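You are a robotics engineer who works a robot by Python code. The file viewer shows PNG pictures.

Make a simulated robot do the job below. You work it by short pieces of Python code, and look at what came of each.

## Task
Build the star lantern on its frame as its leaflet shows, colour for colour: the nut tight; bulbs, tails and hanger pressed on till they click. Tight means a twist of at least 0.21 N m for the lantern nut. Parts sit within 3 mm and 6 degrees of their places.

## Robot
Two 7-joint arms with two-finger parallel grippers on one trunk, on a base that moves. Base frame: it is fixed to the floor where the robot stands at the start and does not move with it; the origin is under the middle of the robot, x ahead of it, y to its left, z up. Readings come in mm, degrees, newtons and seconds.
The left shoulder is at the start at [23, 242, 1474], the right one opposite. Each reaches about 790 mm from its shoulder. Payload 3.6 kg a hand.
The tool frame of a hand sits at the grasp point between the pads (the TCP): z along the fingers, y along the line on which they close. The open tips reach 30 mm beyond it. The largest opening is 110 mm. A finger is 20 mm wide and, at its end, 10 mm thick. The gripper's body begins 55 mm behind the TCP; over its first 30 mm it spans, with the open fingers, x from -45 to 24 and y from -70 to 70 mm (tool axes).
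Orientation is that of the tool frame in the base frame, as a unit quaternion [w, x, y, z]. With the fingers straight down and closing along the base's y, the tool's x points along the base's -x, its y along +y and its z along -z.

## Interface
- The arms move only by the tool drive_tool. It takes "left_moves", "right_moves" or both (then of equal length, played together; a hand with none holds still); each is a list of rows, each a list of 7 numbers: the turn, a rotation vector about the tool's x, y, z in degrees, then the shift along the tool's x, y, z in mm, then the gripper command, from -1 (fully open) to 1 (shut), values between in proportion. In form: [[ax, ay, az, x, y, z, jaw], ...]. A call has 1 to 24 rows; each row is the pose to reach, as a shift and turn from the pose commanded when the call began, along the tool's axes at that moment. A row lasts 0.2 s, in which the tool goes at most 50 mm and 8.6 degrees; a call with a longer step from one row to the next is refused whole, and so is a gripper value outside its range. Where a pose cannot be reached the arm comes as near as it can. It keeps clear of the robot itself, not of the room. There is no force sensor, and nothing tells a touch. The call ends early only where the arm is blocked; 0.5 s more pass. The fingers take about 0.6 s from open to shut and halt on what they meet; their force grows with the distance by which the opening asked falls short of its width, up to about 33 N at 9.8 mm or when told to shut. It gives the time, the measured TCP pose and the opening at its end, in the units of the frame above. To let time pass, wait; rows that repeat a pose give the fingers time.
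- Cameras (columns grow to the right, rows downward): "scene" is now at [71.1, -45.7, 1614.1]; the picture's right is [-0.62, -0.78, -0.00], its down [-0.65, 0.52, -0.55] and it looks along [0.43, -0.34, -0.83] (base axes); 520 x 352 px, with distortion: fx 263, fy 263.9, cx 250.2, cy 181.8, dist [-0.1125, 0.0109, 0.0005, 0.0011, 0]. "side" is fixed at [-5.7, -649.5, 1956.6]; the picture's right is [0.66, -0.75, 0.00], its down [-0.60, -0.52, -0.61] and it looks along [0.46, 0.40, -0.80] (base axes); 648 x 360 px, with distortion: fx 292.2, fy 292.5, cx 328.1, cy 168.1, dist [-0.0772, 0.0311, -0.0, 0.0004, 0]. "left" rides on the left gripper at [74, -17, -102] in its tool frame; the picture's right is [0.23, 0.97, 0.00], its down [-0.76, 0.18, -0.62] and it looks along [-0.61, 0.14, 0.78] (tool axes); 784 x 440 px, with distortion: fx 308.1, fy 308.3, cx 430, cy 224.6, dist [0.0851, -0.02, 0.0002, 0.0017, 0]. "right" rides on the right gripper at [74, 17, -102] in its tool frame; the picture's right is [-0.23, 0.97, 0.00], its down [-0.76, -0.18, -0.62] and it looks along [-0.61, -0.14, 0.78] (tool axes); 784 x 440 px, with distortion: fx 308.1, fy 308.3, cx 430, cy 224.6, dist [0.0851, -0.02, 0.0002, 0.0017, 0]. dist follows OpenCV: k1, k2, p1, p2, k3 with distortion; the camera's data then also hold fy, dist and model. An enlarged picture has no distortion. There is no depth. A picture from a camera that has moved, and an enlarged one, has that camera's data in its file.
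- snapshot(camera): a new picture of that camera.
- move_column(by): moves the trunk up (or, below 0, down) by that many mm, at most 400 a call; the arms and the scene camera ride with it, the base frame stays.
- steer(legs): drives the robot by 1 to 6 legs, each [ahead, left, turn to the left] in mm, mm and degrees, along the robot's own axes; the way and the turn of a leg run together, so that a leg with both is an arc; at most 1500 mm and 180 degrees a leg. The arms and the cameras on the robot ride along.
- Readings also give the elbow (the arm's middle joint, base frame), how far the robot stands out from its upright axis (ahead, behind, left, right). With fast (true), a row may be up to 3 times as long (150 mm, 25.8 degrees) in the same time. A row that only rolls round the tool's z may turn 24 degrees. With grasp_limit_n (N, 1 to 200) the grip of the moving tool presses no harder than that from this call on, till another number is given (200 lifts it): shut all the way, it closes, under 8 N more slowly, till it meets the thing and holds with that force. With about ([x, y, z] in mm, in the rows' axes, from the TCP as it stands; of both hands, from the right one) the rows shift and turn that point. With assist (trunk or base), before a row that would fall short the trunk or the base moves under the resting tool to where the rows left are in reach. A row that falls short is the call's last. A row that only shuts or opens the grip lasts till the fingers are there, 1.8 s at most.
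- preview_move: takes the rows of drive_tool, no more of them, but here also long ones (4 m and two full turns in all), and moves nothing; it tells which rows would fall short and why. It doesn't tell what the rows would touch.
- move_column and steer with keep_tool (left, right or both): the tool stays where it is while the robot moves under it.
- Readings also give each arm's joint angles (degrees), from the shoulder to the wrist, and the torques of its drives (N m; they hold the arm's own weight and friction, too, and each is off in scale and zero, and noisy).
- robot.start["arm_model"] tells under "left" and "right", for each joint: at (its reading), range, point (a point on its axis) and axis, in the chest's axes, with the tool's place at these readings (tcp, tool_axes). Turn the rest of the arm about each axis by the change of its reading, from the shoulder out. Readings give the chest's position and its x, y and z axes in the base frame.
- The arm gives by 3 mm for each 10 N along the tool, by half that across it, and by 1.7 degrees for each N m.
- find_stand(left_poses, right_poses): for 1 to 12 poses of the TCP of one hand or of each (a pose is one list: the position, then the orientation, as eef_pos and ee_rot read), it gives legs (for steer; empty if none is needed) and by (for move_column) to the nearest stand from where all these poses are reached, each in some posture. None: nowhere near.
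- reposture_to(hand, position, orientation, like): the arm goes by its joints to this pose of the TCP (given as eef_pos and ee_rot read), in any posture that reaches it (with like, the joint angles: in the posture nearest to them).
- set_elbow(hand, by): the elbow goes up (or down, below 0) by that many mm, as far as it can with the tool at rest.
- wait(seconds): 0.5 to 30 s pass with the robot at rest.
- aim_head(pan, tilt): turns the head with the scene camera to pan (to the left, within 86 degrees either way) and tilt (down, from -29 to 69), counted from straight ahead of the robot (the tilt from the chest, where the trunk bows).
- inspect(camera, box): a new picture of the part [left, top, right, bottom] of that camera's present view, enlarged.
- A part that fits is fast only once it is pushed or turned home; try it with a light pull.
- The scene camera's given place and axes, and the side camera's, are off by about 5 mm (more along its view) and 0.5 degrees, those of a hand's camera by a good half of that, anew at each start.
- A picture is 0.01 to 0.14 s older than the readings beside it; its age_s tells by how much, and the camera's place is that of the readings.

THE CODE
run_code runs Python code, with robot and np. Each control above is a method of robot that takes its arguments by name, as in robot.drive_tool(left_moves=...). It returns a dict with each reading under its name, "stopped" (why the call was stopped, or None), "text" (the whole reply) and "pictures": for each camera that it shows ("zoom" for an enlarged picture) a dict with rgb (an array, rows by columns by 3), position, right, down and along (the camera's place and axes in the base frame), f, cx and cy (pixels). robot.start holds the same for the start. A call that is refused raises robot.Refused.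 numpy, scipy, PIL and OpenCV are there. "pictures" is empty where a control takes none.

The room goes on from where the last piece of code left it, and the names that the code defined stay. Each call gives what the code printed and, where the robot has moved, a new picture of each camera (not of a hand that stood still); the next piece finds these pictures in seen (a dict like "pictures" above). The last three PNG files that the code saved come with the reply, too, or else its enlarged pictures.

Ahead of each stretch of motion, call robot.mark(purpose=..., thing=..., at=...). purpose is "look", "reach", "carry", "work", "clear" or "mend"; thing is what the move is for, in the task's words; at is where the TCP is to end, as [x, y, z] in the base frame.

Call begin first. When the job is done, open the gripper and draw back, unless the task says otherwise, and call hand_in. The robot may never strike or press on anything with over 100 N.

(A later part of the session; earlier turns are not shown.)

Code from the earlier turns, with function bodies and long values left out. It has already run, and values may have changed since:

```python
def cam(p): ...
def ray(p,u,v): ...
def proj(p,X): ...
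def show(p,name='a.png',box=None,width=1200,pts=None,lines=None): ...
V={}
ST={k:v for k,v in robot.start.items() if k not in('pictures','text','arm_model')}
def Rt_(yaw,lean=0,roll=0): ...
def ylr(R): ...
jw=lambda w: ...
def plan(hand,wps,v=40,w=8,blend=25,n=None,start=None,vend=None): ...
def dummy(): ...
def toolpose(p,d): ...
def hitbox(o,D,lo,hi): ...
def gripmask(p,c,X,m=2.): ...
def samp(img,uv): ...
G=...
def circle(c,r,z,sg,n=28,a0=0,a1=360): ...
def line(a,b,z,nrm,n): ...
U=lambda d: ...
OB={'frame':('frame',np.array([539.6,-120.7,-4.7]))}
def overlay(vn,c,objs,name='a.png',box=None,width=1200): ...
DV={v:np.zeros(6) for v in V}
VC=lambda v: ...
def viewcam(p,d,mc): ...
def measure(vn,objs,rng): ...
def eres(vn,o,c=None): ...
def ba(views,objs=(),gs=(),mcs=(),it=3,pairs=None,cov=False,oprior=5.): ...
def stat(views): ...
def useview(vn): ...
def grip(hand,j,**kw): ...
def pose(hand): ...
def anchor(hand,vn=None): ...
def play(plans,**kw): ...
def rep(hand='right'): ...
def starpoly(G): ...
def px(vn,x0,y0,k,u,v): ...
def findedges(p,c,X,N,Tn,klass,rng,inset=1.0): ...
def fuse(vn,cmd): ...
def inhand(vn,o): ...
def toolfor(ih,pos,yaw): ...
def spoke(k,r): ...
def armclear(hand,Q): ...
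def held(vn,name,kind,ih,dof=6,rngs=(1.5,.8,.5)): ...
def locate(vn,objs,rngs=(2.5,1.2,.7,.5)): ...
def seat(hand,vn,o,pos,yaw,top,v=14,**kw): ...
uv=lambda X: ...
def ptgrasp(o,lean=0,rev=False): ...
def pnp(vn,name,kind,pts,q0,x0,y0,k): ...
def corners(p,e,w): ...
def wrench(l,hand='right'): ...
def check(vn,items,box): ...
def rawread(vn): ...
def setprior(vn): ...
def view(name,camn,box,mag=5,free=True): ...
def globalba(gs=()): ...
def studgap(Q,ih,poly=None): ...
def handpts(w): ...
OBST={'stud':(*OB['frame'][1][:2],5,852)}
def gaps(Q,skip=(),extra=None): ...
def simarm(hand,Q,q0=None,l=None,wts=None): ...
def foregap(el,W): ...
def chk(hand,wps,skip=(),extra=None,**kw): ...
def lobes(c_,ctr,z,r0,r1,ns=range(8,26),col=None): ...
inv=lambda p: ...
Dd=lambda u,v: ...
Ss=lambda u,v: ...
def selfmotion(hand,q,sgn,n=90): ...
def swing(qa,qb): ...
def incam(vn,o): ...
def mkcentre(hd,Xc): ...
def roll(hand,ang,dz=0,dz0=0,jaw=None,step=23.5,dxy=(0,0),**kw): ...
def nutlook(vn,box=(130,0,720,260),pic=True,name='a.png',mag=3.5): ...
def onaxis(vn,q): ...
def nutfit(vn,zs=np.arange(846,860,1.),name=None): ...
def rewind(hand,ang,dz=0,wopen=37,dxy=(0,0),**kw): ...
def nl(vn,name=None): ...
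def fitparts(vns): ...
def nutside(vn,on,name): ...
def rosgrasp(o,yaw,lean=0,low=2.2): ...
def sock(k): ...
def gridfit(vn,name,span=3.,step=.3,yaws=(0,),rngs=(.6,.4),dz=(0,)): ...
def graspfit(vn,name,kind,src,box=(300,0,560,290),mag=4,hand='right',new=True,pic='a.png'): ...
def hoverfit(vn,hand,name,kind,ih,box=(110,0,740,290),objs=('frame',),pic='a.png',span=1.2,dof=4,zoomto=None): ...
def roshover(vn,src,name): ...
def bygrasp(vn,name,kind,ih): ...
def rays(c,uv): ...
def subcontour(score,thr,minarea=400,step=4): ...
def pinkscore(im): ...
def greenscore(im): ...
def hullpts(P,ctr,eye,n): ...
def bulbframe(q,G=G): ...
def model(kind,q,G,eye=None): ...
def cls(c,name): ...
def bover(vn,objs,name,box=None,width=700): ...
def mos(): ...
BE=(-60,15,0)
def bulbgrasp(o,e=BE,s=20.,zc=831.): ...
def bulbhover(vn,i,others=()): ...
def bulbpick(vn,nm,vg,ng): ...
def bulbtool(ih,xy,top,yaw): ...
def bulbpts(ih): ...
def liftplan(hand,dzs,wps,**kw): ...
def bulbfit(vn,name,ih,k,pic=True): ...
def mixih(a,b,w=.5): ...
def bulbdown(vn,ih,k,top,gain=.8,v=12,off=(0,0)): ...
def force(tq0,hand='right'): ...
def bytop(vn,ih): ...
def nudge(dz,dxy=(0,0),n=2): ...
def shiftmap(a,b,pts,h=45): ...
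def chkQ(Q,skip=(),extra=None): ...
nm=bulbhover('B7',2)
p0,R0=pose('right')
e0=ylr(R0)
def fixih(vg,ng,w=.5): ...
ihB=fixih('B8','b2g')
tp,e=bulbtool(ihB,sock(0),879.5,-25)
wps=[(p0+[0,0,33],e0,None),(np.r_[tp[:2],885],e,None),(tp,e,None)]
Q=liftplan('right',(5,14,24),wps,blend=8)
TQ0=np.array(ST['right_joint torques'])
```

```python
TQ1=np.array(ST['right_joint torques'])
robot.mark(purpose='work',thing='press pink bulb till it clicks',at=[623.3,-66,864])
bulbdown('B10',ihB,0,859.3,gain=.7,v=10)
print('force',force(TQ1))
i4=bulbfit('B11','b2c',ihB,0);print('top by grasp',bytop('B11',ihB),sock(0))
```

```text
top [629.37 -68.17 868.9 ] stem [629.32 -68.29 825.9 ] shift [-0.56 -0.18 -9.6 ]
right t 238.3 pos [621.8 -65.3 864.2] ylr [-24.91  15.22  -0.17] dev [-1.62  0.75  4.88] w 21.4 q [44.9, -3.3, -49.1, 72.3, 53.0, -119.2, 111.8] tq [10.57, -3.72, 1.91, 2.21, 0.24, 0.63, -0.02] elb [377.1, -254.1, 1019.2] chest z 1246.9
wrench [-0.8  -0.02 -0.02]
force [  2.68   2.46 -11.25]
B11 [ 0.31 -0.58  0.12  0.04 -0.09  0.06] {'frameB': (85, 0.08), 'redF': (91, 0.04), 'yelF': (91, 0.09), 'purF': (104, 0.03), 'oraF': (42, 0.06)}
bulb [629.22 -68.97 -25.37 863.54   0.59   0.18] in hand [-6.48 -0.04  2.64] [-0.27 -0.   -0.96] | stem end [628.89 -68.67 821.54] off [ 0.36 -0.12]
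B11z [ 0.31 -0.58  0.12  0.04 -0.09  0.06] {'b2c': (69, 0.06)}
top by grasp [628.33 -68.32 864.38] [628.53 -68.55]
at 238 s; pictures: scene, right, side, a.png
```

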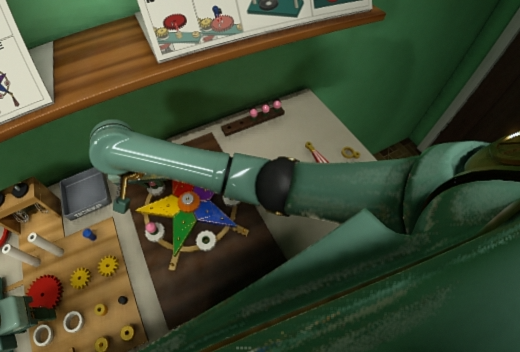

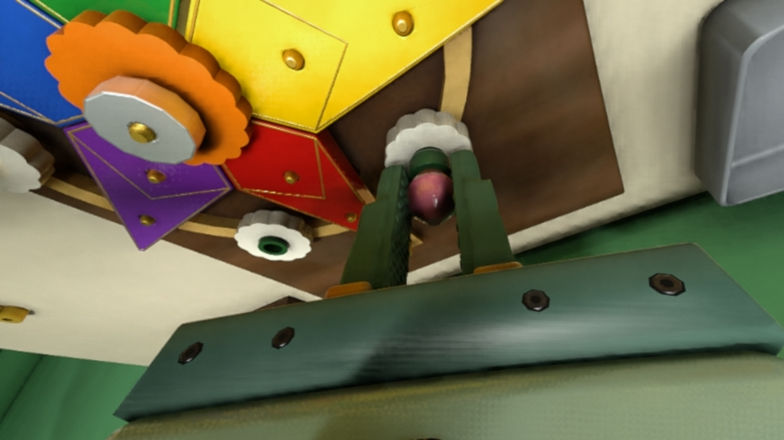

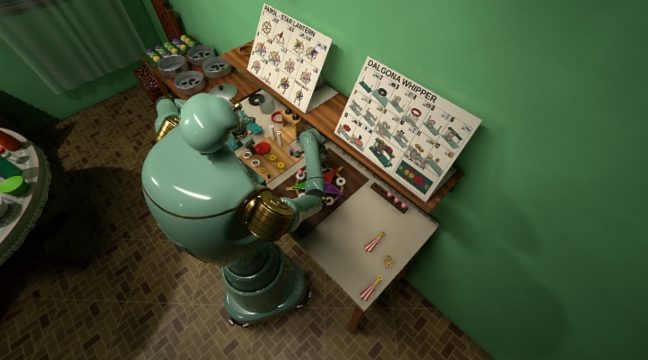

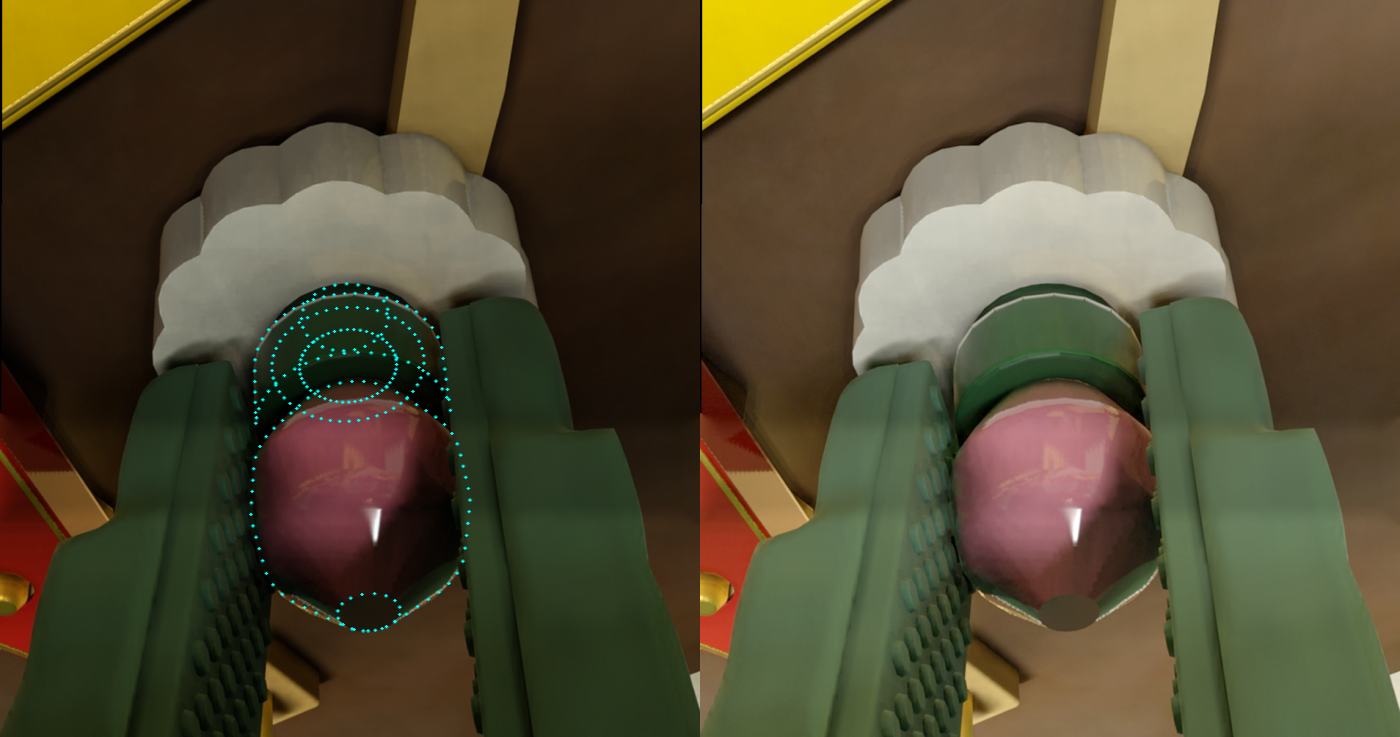

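```python
def pullcheck(a,b,bg,fr):
    sn=robot.snapshot(camera='right')['pictures']['right'];c0=dict(V[b])
    for nm_,L in (('room',bg),('lantern',fr)):
        pts=[proj(c0,(lambda o,d:o+d*200)(*ray(sn,u_,v_)))[0] for u_,v_ in L];print(nm_,shiftmap(a,b,pts).round(1).tolist())
robot.mark(purpose='work',thing='light pull on pink bulb',at=[623,-66,865.8])
nudge(6.5);rep('right');print('force',force(TQ1),wrench(ST,'right')[0])
i5=bulbfit('B12','b2d',ihB,0,pic=False);print('top by grasp',bytop('B12',ihB))
pullcheck('B11','B12',[(622,190),(715,203),(700,30),(295,300)],[(428,118),(400,22),(140,130),(272,243)]);dummy()
```

```text
right t 239.0 pos [622.1 -65.2 864.6] ylr [-24.92  14.86  -0.13] dev [-1.32  0.85 -1.22] w 21.4 q [44.7, -3.3, -48.7, 72.7, 53.3, -119.7, 111.9] tq [16.18, -4.7, 4.09, 5.39, -0.3, 0.0, 0.0] elb [381.6, -252.5, 1015.7] chest z 1247.6
force [0.09 0.43 2.55] [-0.15 -0.37  0.  ]
B12 [-0.21 -0.26  0.04  0.01 -0.1   0.05] {'frameB': (83, 0.07), 'redF': (93, 0.05), 'yelF': (92, 0.1), 'purF': (105, 0.04), 'oraF': (42, 0.06)}
bulb [629.09 -68.78 -24.83 863.8    0.56  -0.06] in hand [-6.25  0.07  2.37] [-0.27 -0.   -0.96] | stem end [628.7  -68.65 821.81] off [ 0.17 -0.1 ]
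B12z [-0.21 -0.26  0.04  0.01 -0.1   0.05] {'b2d': (71, 0.07)}
top by grasp [628.42 -68.35 864.45]
room [[-1.5, 0.30000001192092896], [-1.7999999523162842, -0.20000000298023224], [-4.199999809265137, -2.9000000953674316], [-1.7000000476837158, 0.10000000149011612]]
lantern [[0.30000001192092896, 0.30000001192092896], [0.5, -0.6000000238418579], [1.5, -2.700000047683716], [0.5, 0.8999999761581421]]
at 239 s; pictures: scene, side, z.png
```

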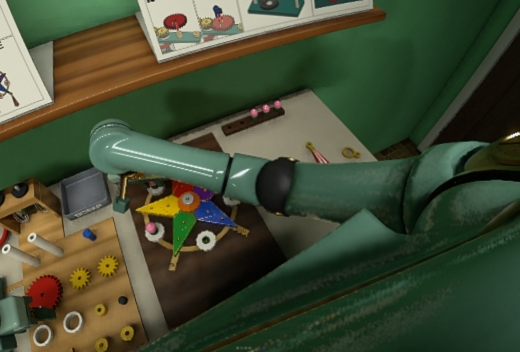

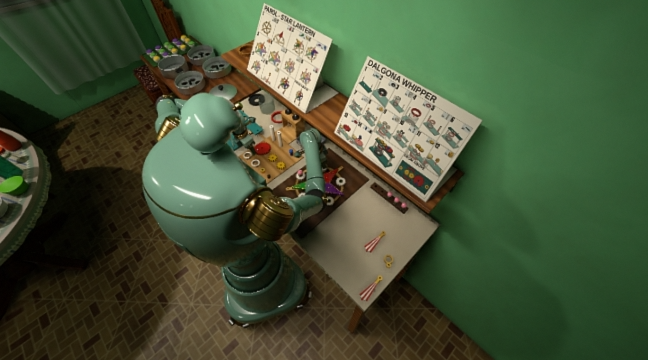

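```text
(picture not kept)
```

```python
nudge(1.1,n=1);print('force',force(TQ1))
i5=bulbfit('B13','b2e',ihB,0,pic=False);print('top by grasp',bytop('B13',ihB))
pullcheck('B11','B13',[(622,190),(715,203),(700,30),(295,300)],[(428,118),(400,22),(140,130),(272,243)]);dummy()
```

```text
force [-2.11  0.22  4.75]
B13 [ 0.32 -0.39 -0.98  0.06  0.17 -0.04] {'frameB': (83, 0.07), 'redF': (91, 0.05), 'yelF': (94, 0.1), 'purF': (106, 0.04), 'oraF': (43, 0.05)}
bulb [629.18 -68.92 -25.44 863.73   0.61   0.22] in hand [-6.36 -0.07  2.66] [-0.27 -0.01 -0.96] | stem end [628.84 -68.58 821.73] off [ 0.32 -0.03]
B13z [ 0.32 -0.39 -0.98  0.06  0.17 -0.04] {'b2e': (72, 0.07)}
top by grasp [628.4  -68.34 864.58]
room [[-7.699999809265137, -2.5999999046325684], [-10.800000190734863, -3.700000047683716], [-14.0, -2.5999999046325684], [3.799999952316284, -0.10000000149011612]]
lantern [[0.5, 0.699999988079071], [0.10000000149011612, -0.6000000238418579], [3.5999999046325684, -3.5999999046325684], [1.600000023841858, 1.7000000476837158]]
at 240 s; pictures: scene, side, z.png
```

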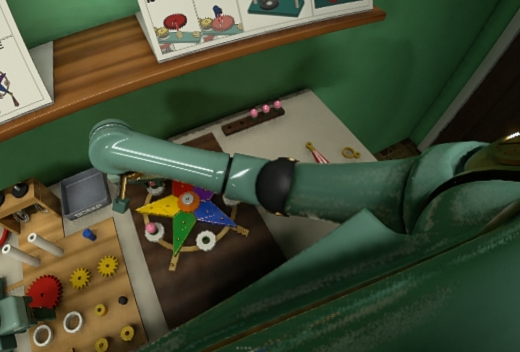

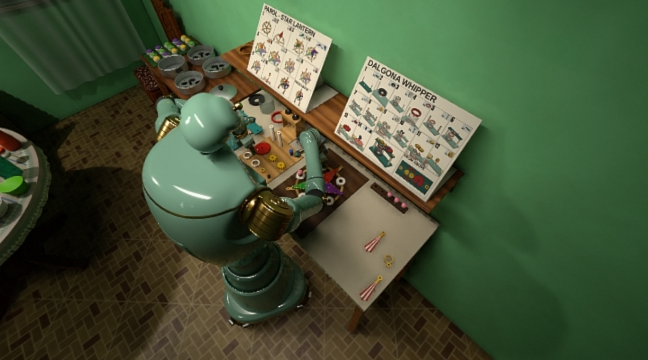

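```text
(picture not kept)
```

```python
OBST['bulbS0']=(*sock(0),11.3,864)
robot.mark(purpose='clear',thing='pink bulb',at=[655,-81,884])
nudge(-2.2,n=1);grip('right',jw(40))
anchor('right');p0,R0=pose('right');tg=bulbgrasp('b3')
wps=[(np.r_[p0[:2]+42*U(-25),883],(-25,15,0),None),((680,-200,883),(-42,15,0),None),(np.r_[tg[:2]-30*U(-60),883],BE,jw(40)),(np.r_[tg[:2],883],BE,None),(np.r_[tg[:2],873],BE,None)]
Q=plan('right',[(np.r_[p0[:2]+42*U(-25),883],(-25,15,0),None)],v=20,n=3)
Q=np.vstack([Q,plan('right',wps[1:],start=(Q[-1,:3],Rt_(*Q[-1,3:6])),blend=10)]);print(Q[:5,:3]-p0)
s_,g_=chkQ(Q,('sock0',))
assert s_>8 and g_>5
robot.mark(purpose='reach',thing='pink bulb',at=[float(x) for x in tg])
play({'right':Q});rep('right')
nm=bulbhover('B14',3)
```

```text
[[ 12.48  -5.82   5.38]
 [ 28.03 -13.07  12.08]
 [ 38.06 -17.75  16.4 ]
 [ 40.56 -32.64  16.4 ]
 [ 44.85 -58.17  16.4 ]]
rows 14 shelf 15.5 {'bulb3': 8.7, 'bulb4': 9.4, 'bulbS0': 8.7} end q [  50.   23.  -29.   61.   57. -110.  106.] low elbow 1024 margin [112.  20.  99.  59. 104.  42.  57.]
right t 243.7 pos [ 702.8 -401.7  871. ] ylr [-59.64  14.73  -0.04] dev [ 2.51 -0.65 -2.  ] w 40.0 q [49.9, 22.8, -28.9, 60.1, 56.8, -109.4, 105.6] tq [16.6, 3.51, 3.74, 4.66, -0.22, -0.01, 0.08] elb [388.7, -399.1, 1054.9] chest z 1247.6
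[ 702.75 -406.03] was [ 702.88 -405.53]
B14 [0. 0. 0. 0. 0. 0.] {'b3h': (133, 0.09)}
at 244 s; pictures: scene, right, side, a.png
```

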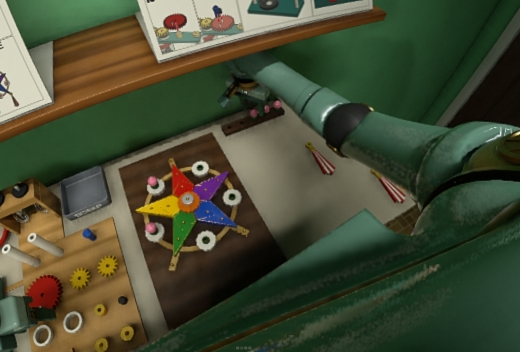

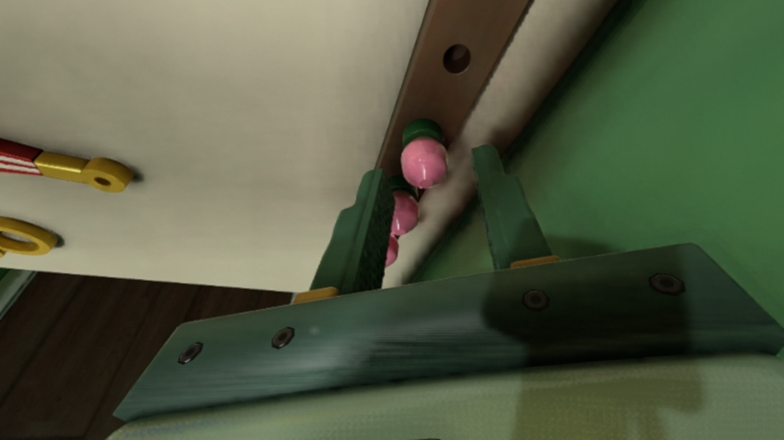

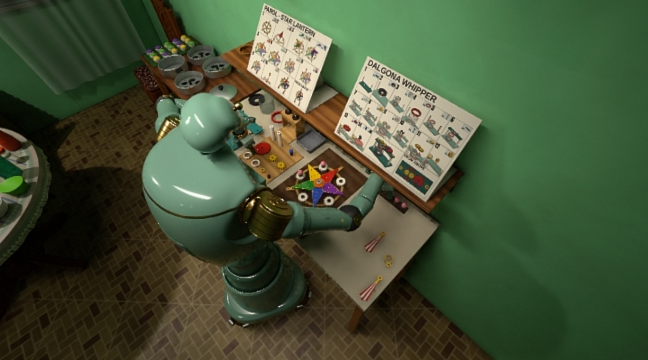

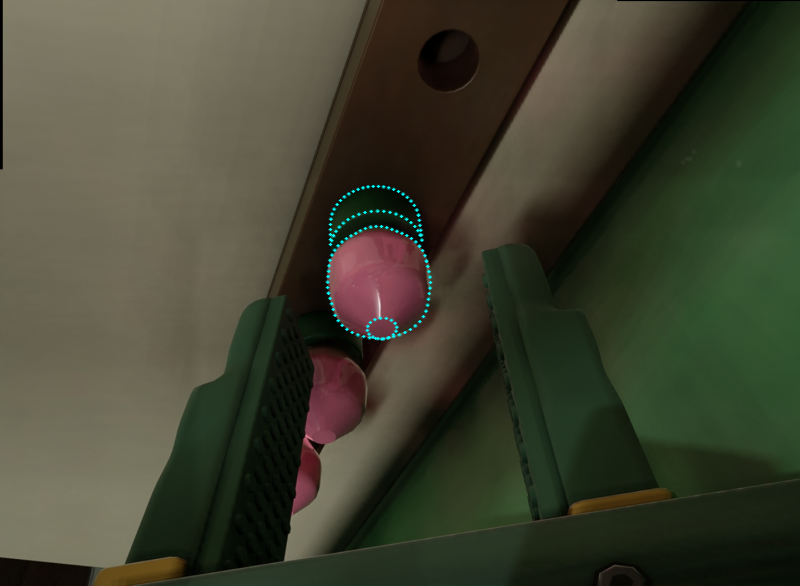

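```python
view('Rt1','right',[0,100,200,290],6)
OB[nm][1][0]+=0.6
ihB=bulbpick('B14',nm,'B15','b3g');del OBST['bulb3'];ihB=fixih('B15','b3g')
anchor('right','B15');p0,R0=pose('right');e0=ylr(R0)
tp,e=bulbtool(ihB,sock(2),879.5,0);print(tp,e)
wps=[(p0+[0,0,33],e0,None),(np.r_[tp[:2],888],e,None),(tp,e,None)]
Q=liftplan('right',(5,14,24),wps,blend=8);chkQ(Q,('sock2',),bulbpts(ihB))
```

```text
right t 246.2 pos [ 700.  -401.6  851.8] ylr [-60.17  15.49   0.08] dev [-0.76 -0.05  1.48] w 20.8 q [49.2, 22.2, -30.0, 57.8, 54.1, -104.9, 104.5] tq [16.73, 2.54, 3.65, 4.06, -0.23, 0.19, -0.02] elb [388.4, -397.5, 1049.5] chest z 1247.7
[ 703.62 -406.16   -0.86  850.42    0.42   -0.56] in hand [-5.03  0.37  2.57] axis [-0.26  0.01 -0.97]
B15 [0. 0. 0. 0. 0. 0.] {'b3g': (81, 0.07)}
in hand [-5.27  0.32  2.9 ] [-0.26  0.01 -0.96]
[ 433.75 -113.01  880.9 ] [-0.12 15.27  0.47]
rows 16 shelf 13.0 {'sock3': 11.5, 'bulb4': 8.8} end q [  20.   16.  -55.  124.   65. -143.  115.] low elbow 954 margin [86. 39. 92. 19. 94. 18. 55.]
at 246 s; pictures: scene, right, side, a.png
```

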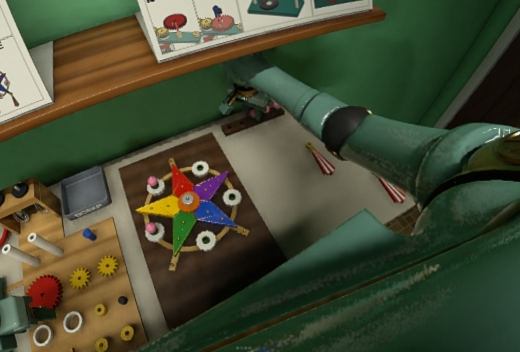

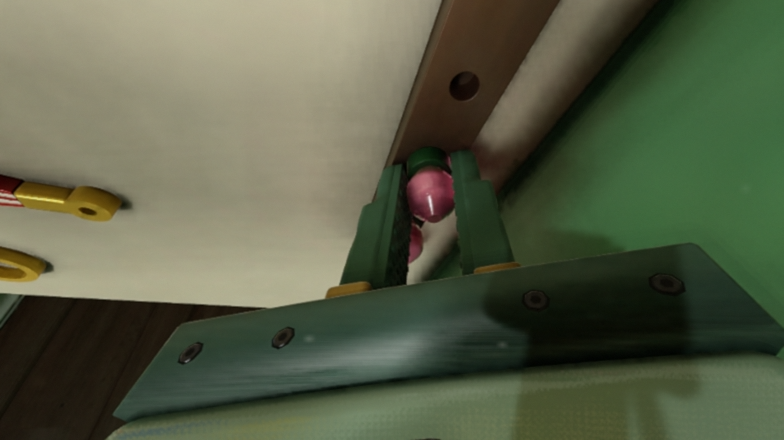

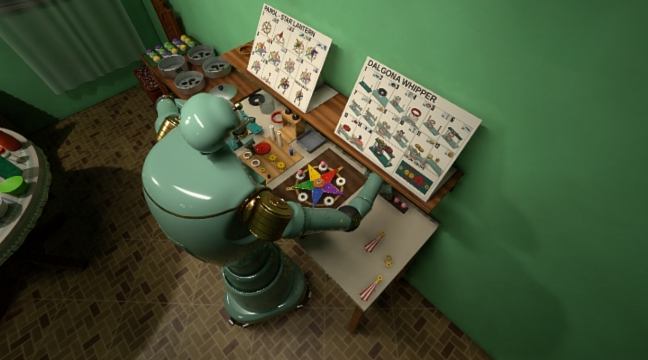

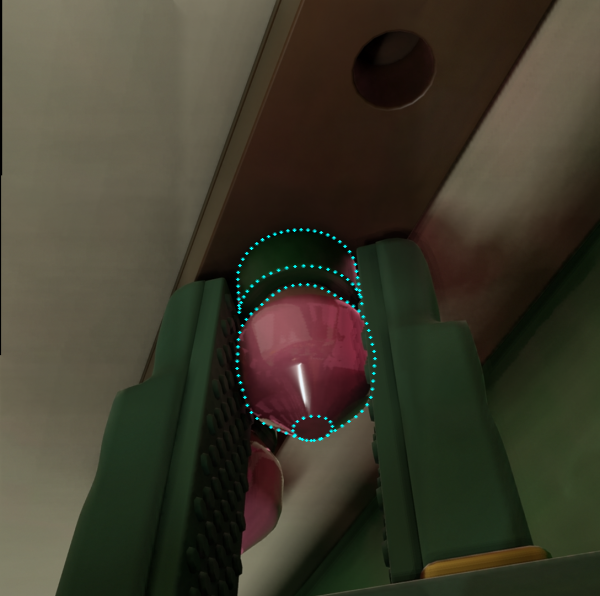

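```python
robot.mark(purpose='carry',thing='pink bulb into socket',at=[float(x) for x in tp-[0,0,15.5]])
play({'right':Q});rep('right')
i2=bulbfit('B16','b3a',ihB,2);print('top by grasp',bytop('B16',ihB),sock(2))
```

```text
right t 249.8 pos [ 432.9 -113.5  883. ] ylr [-0.17 15.51  0.37] dev [-0.85 -0.49  2.1 ] w 20.8 q [21.6, 16.4, -56.2, 124.3, 66.3, -142.6, 117.0] tq [7.15, -1.57, 3.37, 4.81, -0.13, 0.03, -0.01] elb [267.2, -357.8, 956.7] chest z 1248.8
B16 [ 1.18 -0.18 -0.46  0.04  0.02 -0.04] {'frameB': (188, 0.1), 'grnF': (59, 0.1), 'bluF': (46, 0.09), 'oraF': (21, 0.06)}
bulb [ 441.41 -113.43   -0.66  879.75    1.5    -0.36] in hand [-6.25  0.2   4.21] [-0.29  0.01 -0.96] | stem end [ 440.31 -113.68  837.76] off [ 0.72 -1.01]
B16z [ 1.18 -0.18 -0.46  0.04  0.02 -0.04] {'b3a': (72, 0.06)}
top by grasp [ 440.12 -113.32  880.75] [ 439.6  -112.68]
at 250 s; pictures: scene, right, side, a.png
```

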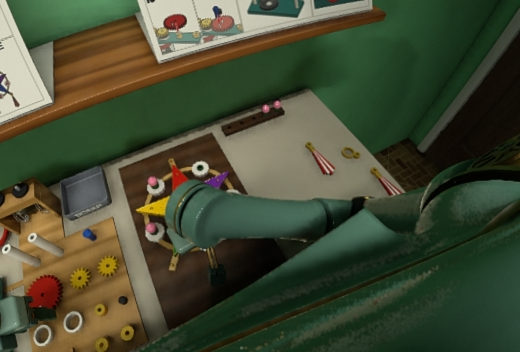

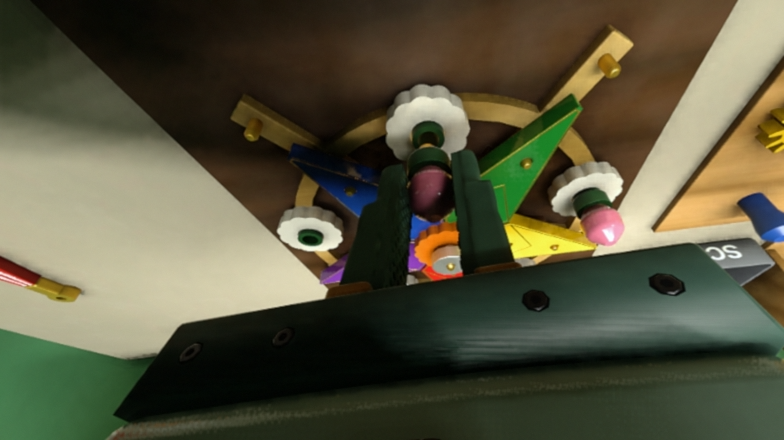

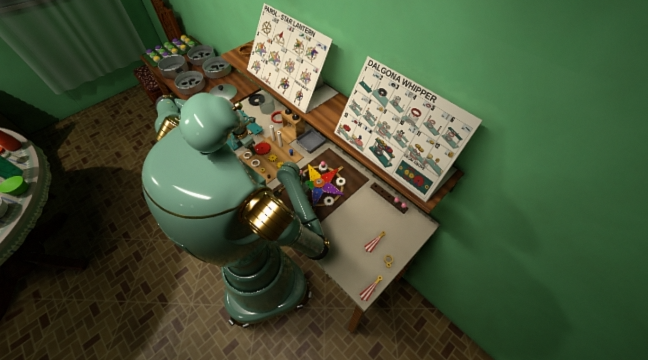

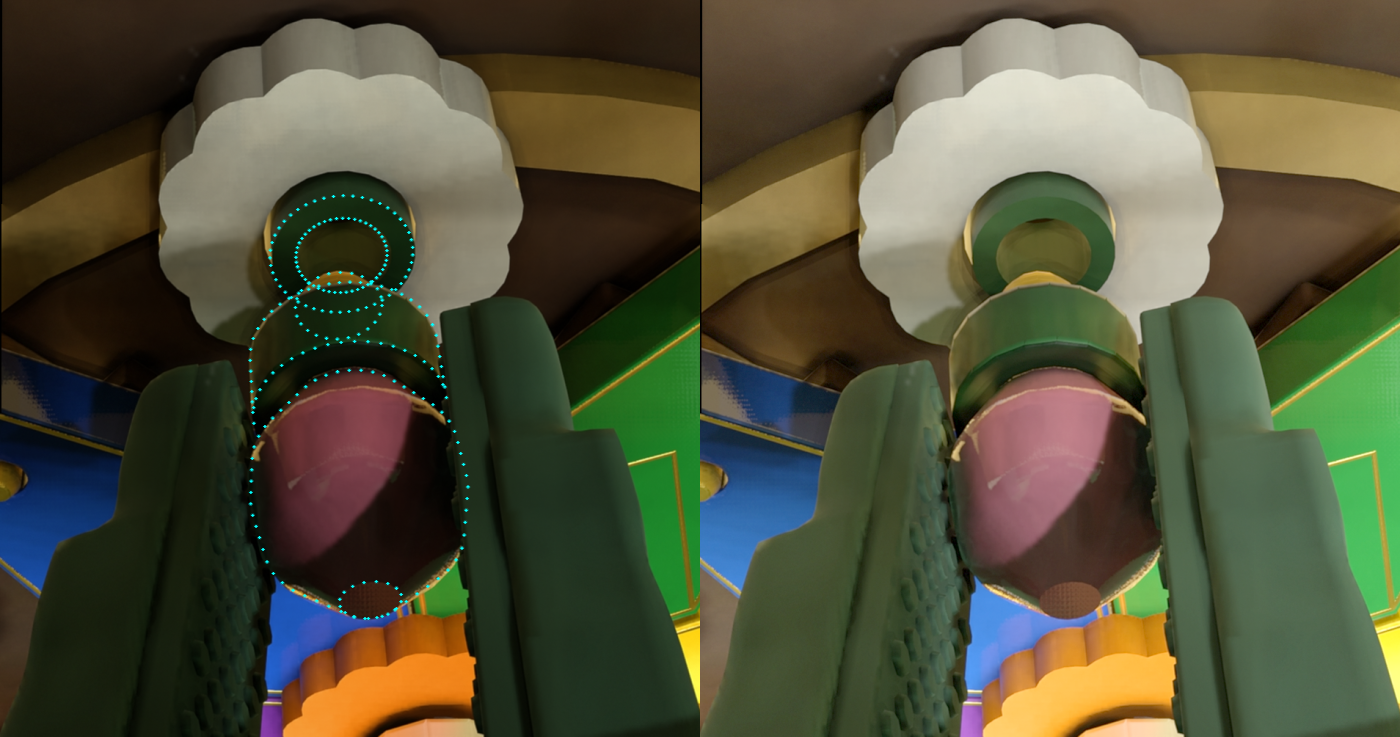

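```python
TQ0=np.array(ST['right_joint torques'])
bulbdown('B16',ihB,2,870.,gain=.85,off=(-.2,.15));print('force',force(TQ0))
i3=bulbfit('B17','b3b',ihB,2,pic=False);print('top by grasp',bytop('B17',ihB),sock(2));dummy()
```

```text
top [ 440.12 -113.32  880.75] stem [ 440.21 -113.35  837.75] shift [ -0.72   0.72 -10.75]
right t 250.9 pos [ 432.5 -111.   871.3] ylr [-0.17 15.51  0.37] dev [-1.05  1.92 -0.09] w 20.8 q [21.6, 17.3, -57.7, 122.9, 62.7, -137.9, 114.7] tq [7.77, -2.3, 3.07, 4.7, 0.11, 0.03, 0.02] elb [266.4, -363.9, 959.8] chest z 1248.8
wrench [0.05 0.16 0.02]
force [-1.14  0.03  0.83]
B17 [ 0.24 -0.64 -0.12  0.02  0.01 -0.13] {'frameB': (157, 0.09), 'grnF': (60, 0.06), 'bluF': (36, 0.07), 'oraF': (17, 0.06)}
bulb [ 440.82 -112.16   -0.62  868.59    1.67   -0.26] in hand [-6.41  0.17  4.37] [-0.3   0.01 -0.96] | stem end [ 439.6  -112.34  826.6 ] off [0.   0.34]
B17z [ 0.24 -0.64 -0.12  0.02  0.01 -0.13] {'b3b': (75, 0.06)}
top by grasp [ 439.34 -112.02  869.7 ] [ 439.6  -112.68]
at 251 s; pictures: scene, right, side, z.png
```

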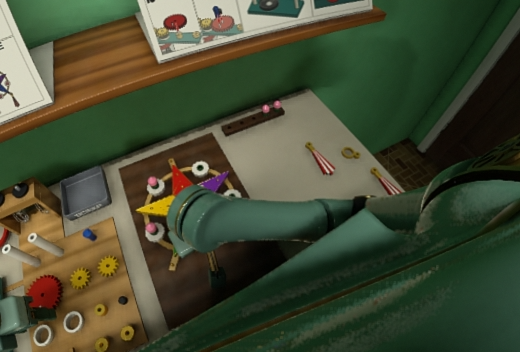

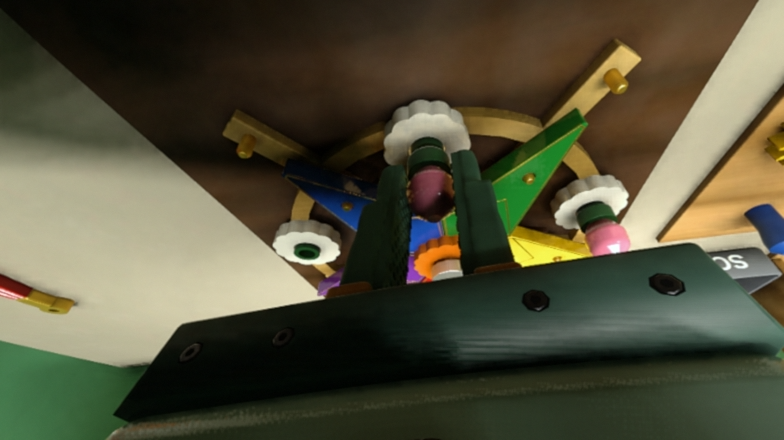

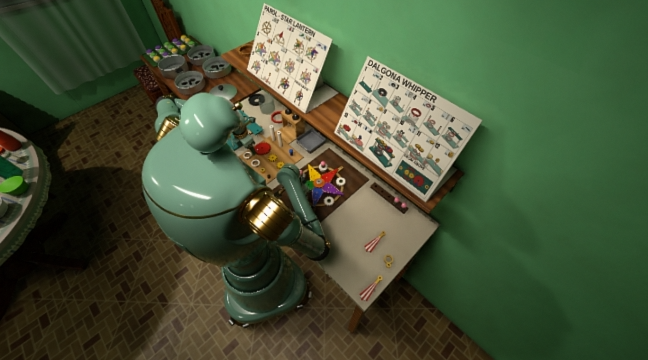

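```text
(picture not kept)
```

```python
TQ1=np.array(ST['right_joint torques'])
robot.mark(purpose='work',thing='press pink bulb till it clicks',at=[433,-112.5,865.5])
bulbdown('B17',ihB,2,859.3,gain=.7,v=10)
print('force',force(TQ1))
i4=bulbfit('B18','b3c',ihB,2);print('top by grasp',bytop('B18',ihB),sock(2))
```

```text
top [ 439.34 -112.02  869.7 ] stem [ 439.52 -112.05  826.7 ] shift [  0.05  -0.44 -10.4 ]
right t 251.9 pos [ 432.5 -111.5  865.9] ylr [-0.08 15.74  0.59] dev [-1.04  1.27  5.22] w 20.8 q [21.8, 18.0, -58.4, 122.2, 60.5, -134.7, 113.1] tq [1.91, 0.01, 0.19, 1.09, 0.86, 0.41, 0.04] elb [266.2, -365.3, 958.2] chest z 1247.5
wrench [-0.07  0.98  0.04]
force [ -1.22   0.04 -14.66]
B18 [ 0.75 -0.63 -0.13  0.01  0.06 -0.17] {'frameB': (143, 0.09), 'grnF': (61, 0.08), 'bluF': (36, 0.08), 'oraF': (14, 0.04)}
bulb [ 441.26 -112.44   -0.45  863.22    1.32    0.04] in hand [-6.26  0.15  4.07] [-0.29  0.01 -0.96] | stem end [ 440.29 -112.41  821.23] off [0.69 0.27]
B18z [ 0.75 -0.63 -0.13  0.01  0.06 -0.17] {'b3c': (77, 0.06)}
top by grasp [ 439.99 -112.28  864.09] [ 439.6  -112.68]
at 252 s; pictures: scene, right, side, a.png
```

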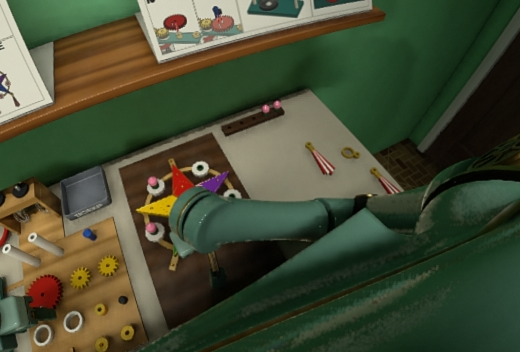

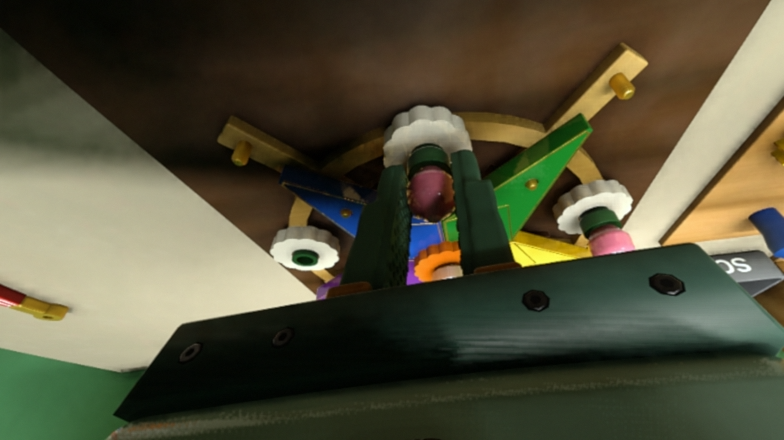

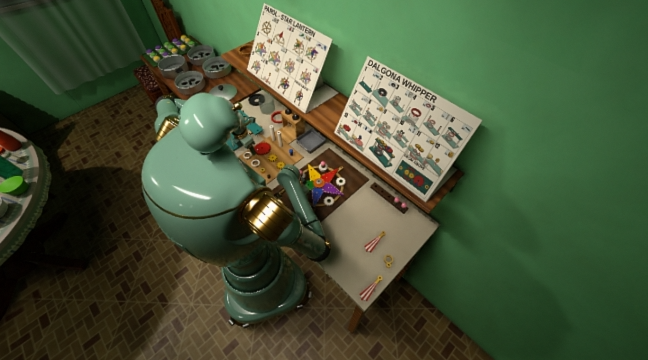

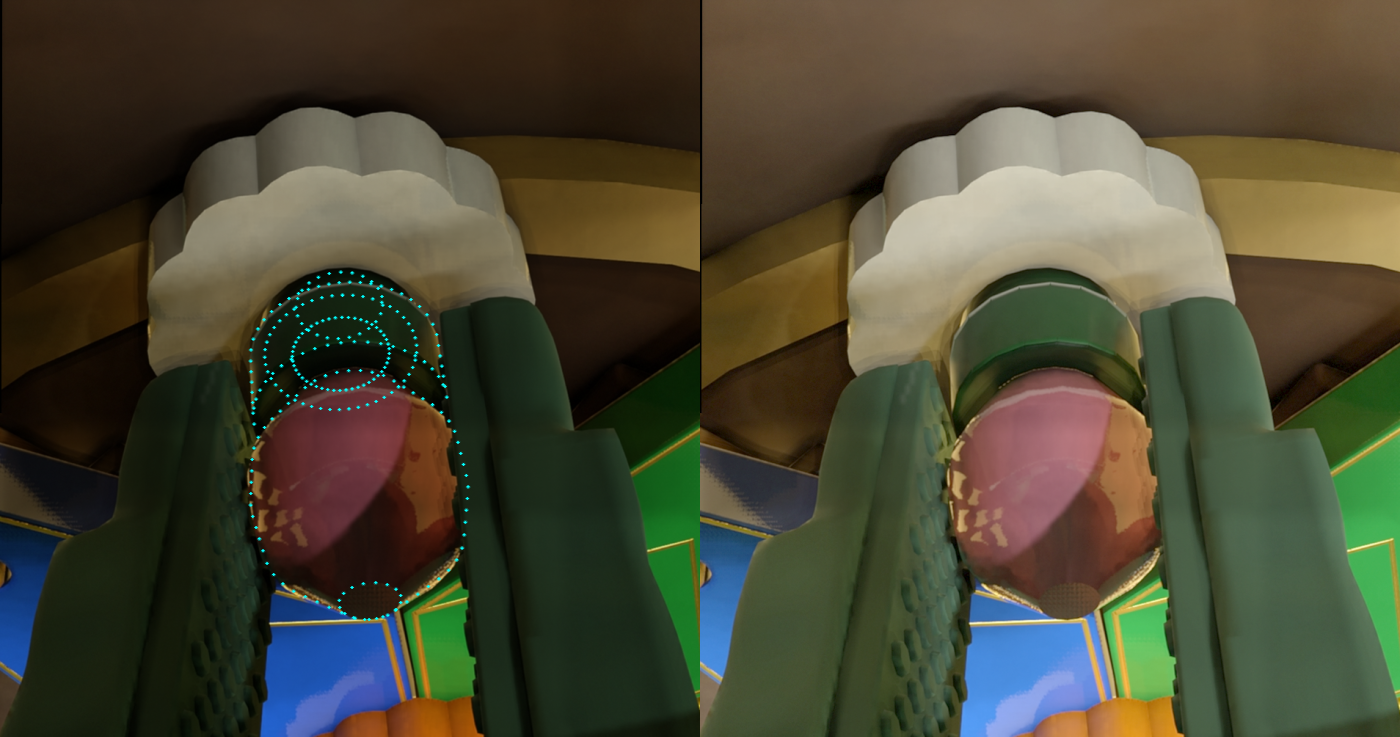

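```python
robot.mark(purpose='work',thing='light pull on pink bulb',at=[433,-112.5,868])
nudge(7.0);rep('right');print('force',force(TQ1),wrench(ST,'right')[0])
i5=bulbfit('B19','b3d',ihB,2,pic=False);print('top by grasp',bytop('B19',ihB))
pullcheck('B18','B19',[(662,243),(730,60),(140,150),(270,280)],[(428,112),(622,87),(240,152),(305,255)]);dummy()
```

```text
right t 252.6 pos [ 432.7 -111.4  866. ] ylr [-0.3  15.29  0.5 ] dev [-0.84  1.37 -1.68] w 20.8 q [21.7, 17.7, -58.0, 122.1, 61.4, -135.8, 113.5] tq [8.14, -2.27, 3.84, 5.07, -0.32, -0.07, -0.02] elb [263.6, -363.7, 958.0] chest z 1247.7
force [2.07 0.15 0.78] [-0.12 -0.44 -0.02]
B19 [ 1.28 -0.69  0.08 -0.11  0.   -0.07] {'frameB': (140, 0.09), 'grnF': (60, 0.07), 'bluF': (36, 0.08), 'oraF': (13, 0.04)}
bulb [ 441.21 -112.48   -0.64  863.36    1.37    0.08] in hand [-6.09  0.09  3.88] [-0.29  0.01 -0.96] | stem end [ 440.21 -112.41  821.37] off [0.61 0.27]
B19z [ 1.28 -0.69  0.08 -0.11  0.   -0.07] {'b3d': (79, 0.06)}
top by grasp [ 440.16 -112.25  864.09]
room [[7.800000190734863, -0.8999999761581421], [-0.800000011920929, 6.800000190734863], [5.800000190734863, -0.30000001192092896], [0.4000000059604645, 1.0]]
lantern [[0.4000000059604645, 0.4000000059604645], [1.2000000476837158, 1.7999999523162842], [1.899999976158142, -1.399999976158142], [0.5, 1.0]]
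at 253 s; pictures: scene, side, z.png
```

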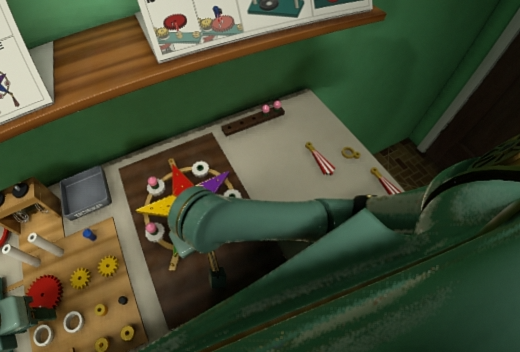

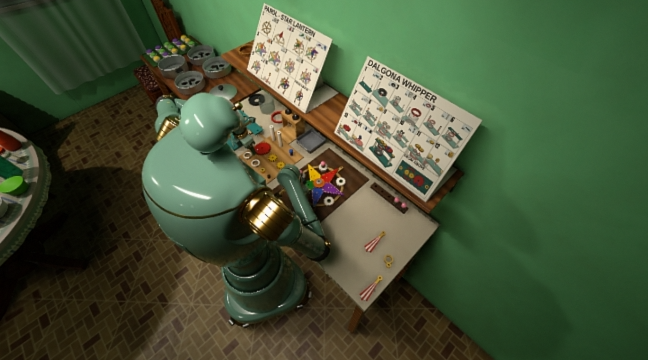

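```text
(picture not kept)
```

```python
nudge(1.5,n=1);rep('right');print('force',force(TQ1))
i5=bulbfit('B20','b3e',ihB,2,pic=False);print('top by grasp',bytop('B20',ihB))
pullcheck('B19','B20',[(662,243),(725,265),(140,150)],[(428,112),(622,87),(240,152),(305,255)])
A=V['B19']['rgb'];B=V['B20']['rgb'];show(np.clip(128+3*(B.astype(int)-A),0,255).astype(np.uint8),'a.png',width=1300)
```

```text
right t 253.0 pos [ 433.2 -112.3  867. ] ylr [-0.16 15.17  0.37] dev [-0.34  0.47 -2.18] w 20.8 q [21.6, 17.4, -57.8, 122.2, 62.0, -136.7, 113.9] tq [7.7, -3.12, 3.12, 5.97, -0.13, 0.25, -0.02] elb [266.4, -360.1, 958.5] chest z 1247.9
force [0.97 1.64 2.23]
B20 [ 1.24 -0.02 -1.44  0.02 -0.08 -0.07] {'frameB': (139, 0.09), 'grnF': (60, 0.04), 'bluF': (37, 0.09), 'oraF': (14, 0.04)}
bulb [ 441.32 -112.48   -0.73  863.52    1.54    0.06] in hand [-6.18  0.09  3.96] [-0.29  0.01 -0.96] | stem end [ 440.2  -112.42  821.54] off [0.6  0.25]
B20z [ 1.24 -0.02 -1.44  0.02 -0.08 -0.07] {'b3e': (80, 0.06)}
top by grasp [ 440.18 -112.26  864.31]
room [[-3.299999952316284, 0.30000001192092896], [-1.7000000476837158, -2.0999999046325684], [7.699999809265137, -4.0]]
lantern [[0.30000001192092896, -0.10000000149011612], [0.20000000298023224, -0.30000001192092896], [-0.5, 0.20000000298023224], [0.10000000149011612, -1.399999976158142]]
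at 253 s; pictures: scene, side, a.png
```

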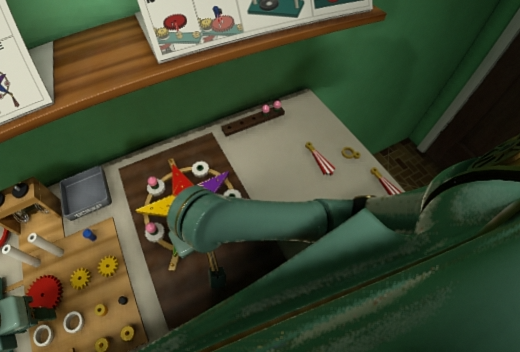

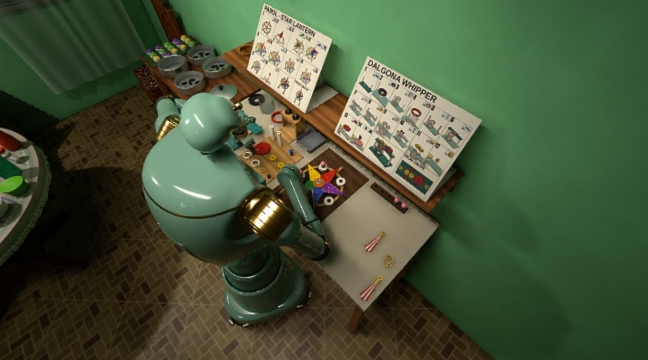

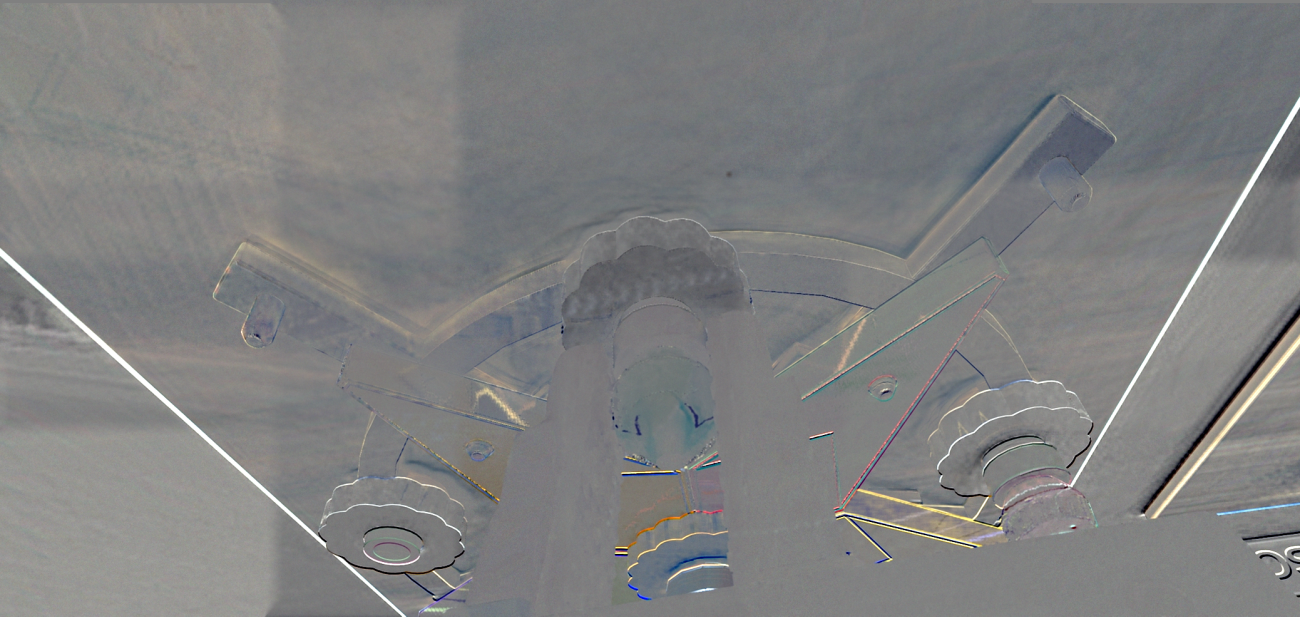

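```python
OBST['bulbS2']=(*sock(2),11.3,864)
robot.mark(purpose='clear',thing='pink bulb',at=[440,-113,905])
nudge(-2.9,n=1);grip('right',jw(38))
anchor('right');p0,R0=pose('right');tg=bulbgrasp('b4')
wps=[(p0+np.r_[8*U(-30),41],(0,15,0),None),((540,-270,893),(-30,15,0),None),((600,-350,883),(-48,15,0),None),(np.r_[tg[:2]-30*U(-60),883],BE,jw(40)),(np.r_[tg[:2],883],BE,None),(np.r_[tg[:2],873],BE,None)]
Q=liftplan('right',(10,26,37),wps,blend=10);s_,g_=chkQ(Q,('sock2',))
assert s_>8 and g_>5
robot.mark(purpose='reach',thing='pink bulb',at=[float(x) for x in tg])
play({'right':Q});rep('right')
nm=bulbhover('B21',4)
```

```text
rows 17 shelf 13.7 {'bulb4': 8.7, 'bulb5': 9.5, 'bulbS2': 6.2} end q [  49.   26.  -26.   59.   57. -108.  101.] low elbow 953 margin [87. 36. 90. 18. 87.  8. 48.]
right t 257.9 pos [ 697.  -441.2  875.7] ylr [-59.9   15.14  -0.03] dev [ 0.22 -0.19  2.7 ] w 39.2 q [50.2, 28.3, -30.6, 60.4, 60.5, -106.9, 102.7] tq [16.15, 4.7, 4.31, 4.2, -0.24, 0.02, 0.05] elb [381.2, -427.4, 1061.4] chest z 1247.8
[ 700.15 -445.73] was [ 699.37 -445.5 ]
B21 [0. 0. 0. 0. 0. 0.] {'b4h': (135, 0.1)}
at 258 s; pictures: scene, right, side, a.png
```

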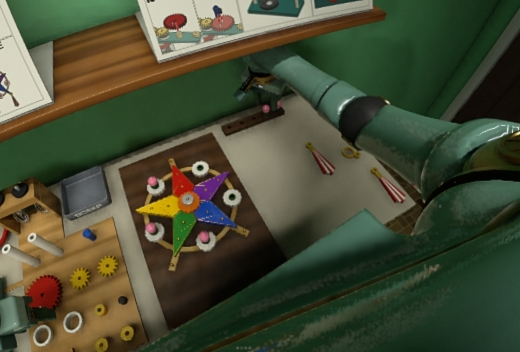

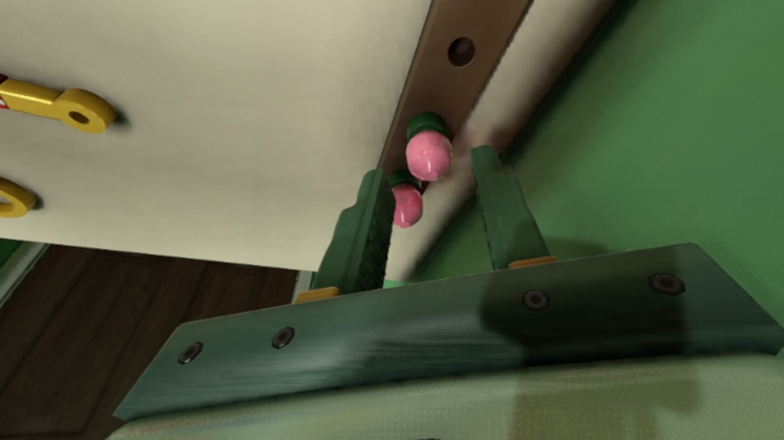

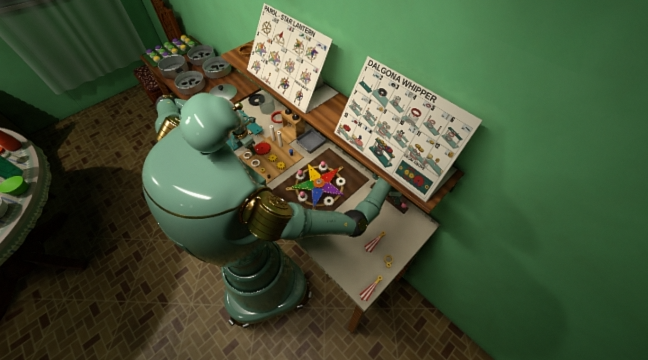

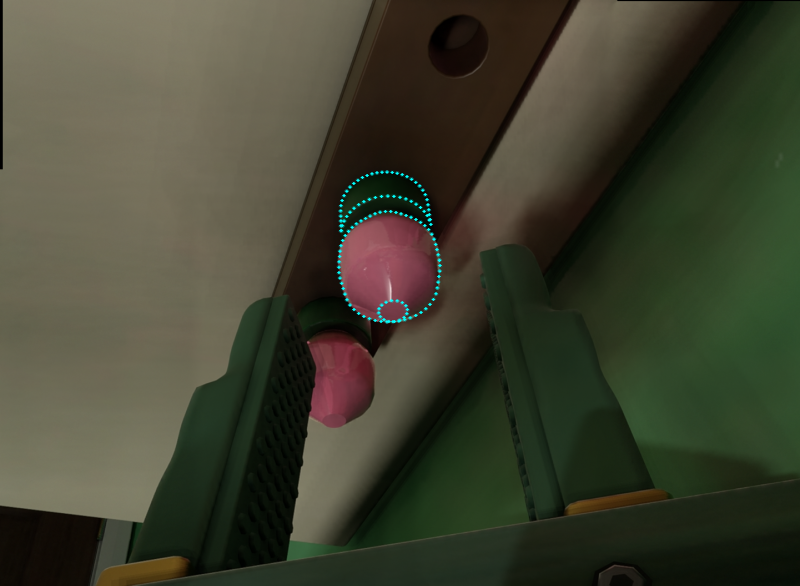

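```python
view('Rt2','right',[0,50,200,250],6)
ihB=bulbpick('B21',nm,'B22','b4g');del OBST['bulb4'];ihB=fixih('B22','b4g')
anchor('right','B22');p0,R0=pose('right');e0=ylr(R0)
tp,e=bulbtool(ihB,sock(3),879.,-22);print(tp,e)
wps=[(p0+[0,0,33],e0,None),(np.r_[tp[:2],887],e,None),(tp,e,None)]
Q=liftplan('right',(5,14,24),wps,blend=8);chkQ(Q,('sock3',),bulbpts(ihB))
```

```text
right t 260.9 pos [ 697.1 -440.1  848.9] ylr [-60.06  15.14  -0.01] dev [-0.46  1.15 -1.42] w 20.9 q [49.9, 26.9, -31.9, 56.2, 57.2, -101.3, 100.4] tq [16.39, 3.93, 4.12, 3.39, -0.19, 0.01, -0.02] elb [383.6, -418.3, 1058.5] chest z 1247.8
[ 701.23 -444.73    0.41  849.4     1.82   -0.73] in hand [-5.76  0.65  2.06] axis [-0.27  0.03 -0.96]
B22 [0. 0. 0. 0. 0. 0.] {'b4g': (75, 0.06)}
in hand [-5.49  0.7   1.71] [-0.26  0.02 -0.96]
[ 496.02 -213.8   879.19] [-22.26  15.35   1.01]
rows 14 shelf 13.9 {'bulb5': 10.3} end q [  24.   27.  -44.  121.   70. -135.  123.] low elbow 981 margin [ 90.  50. 103.  23.  92.  27.  48.]
at 261 s; pictures: scene, right, side, a.png
```

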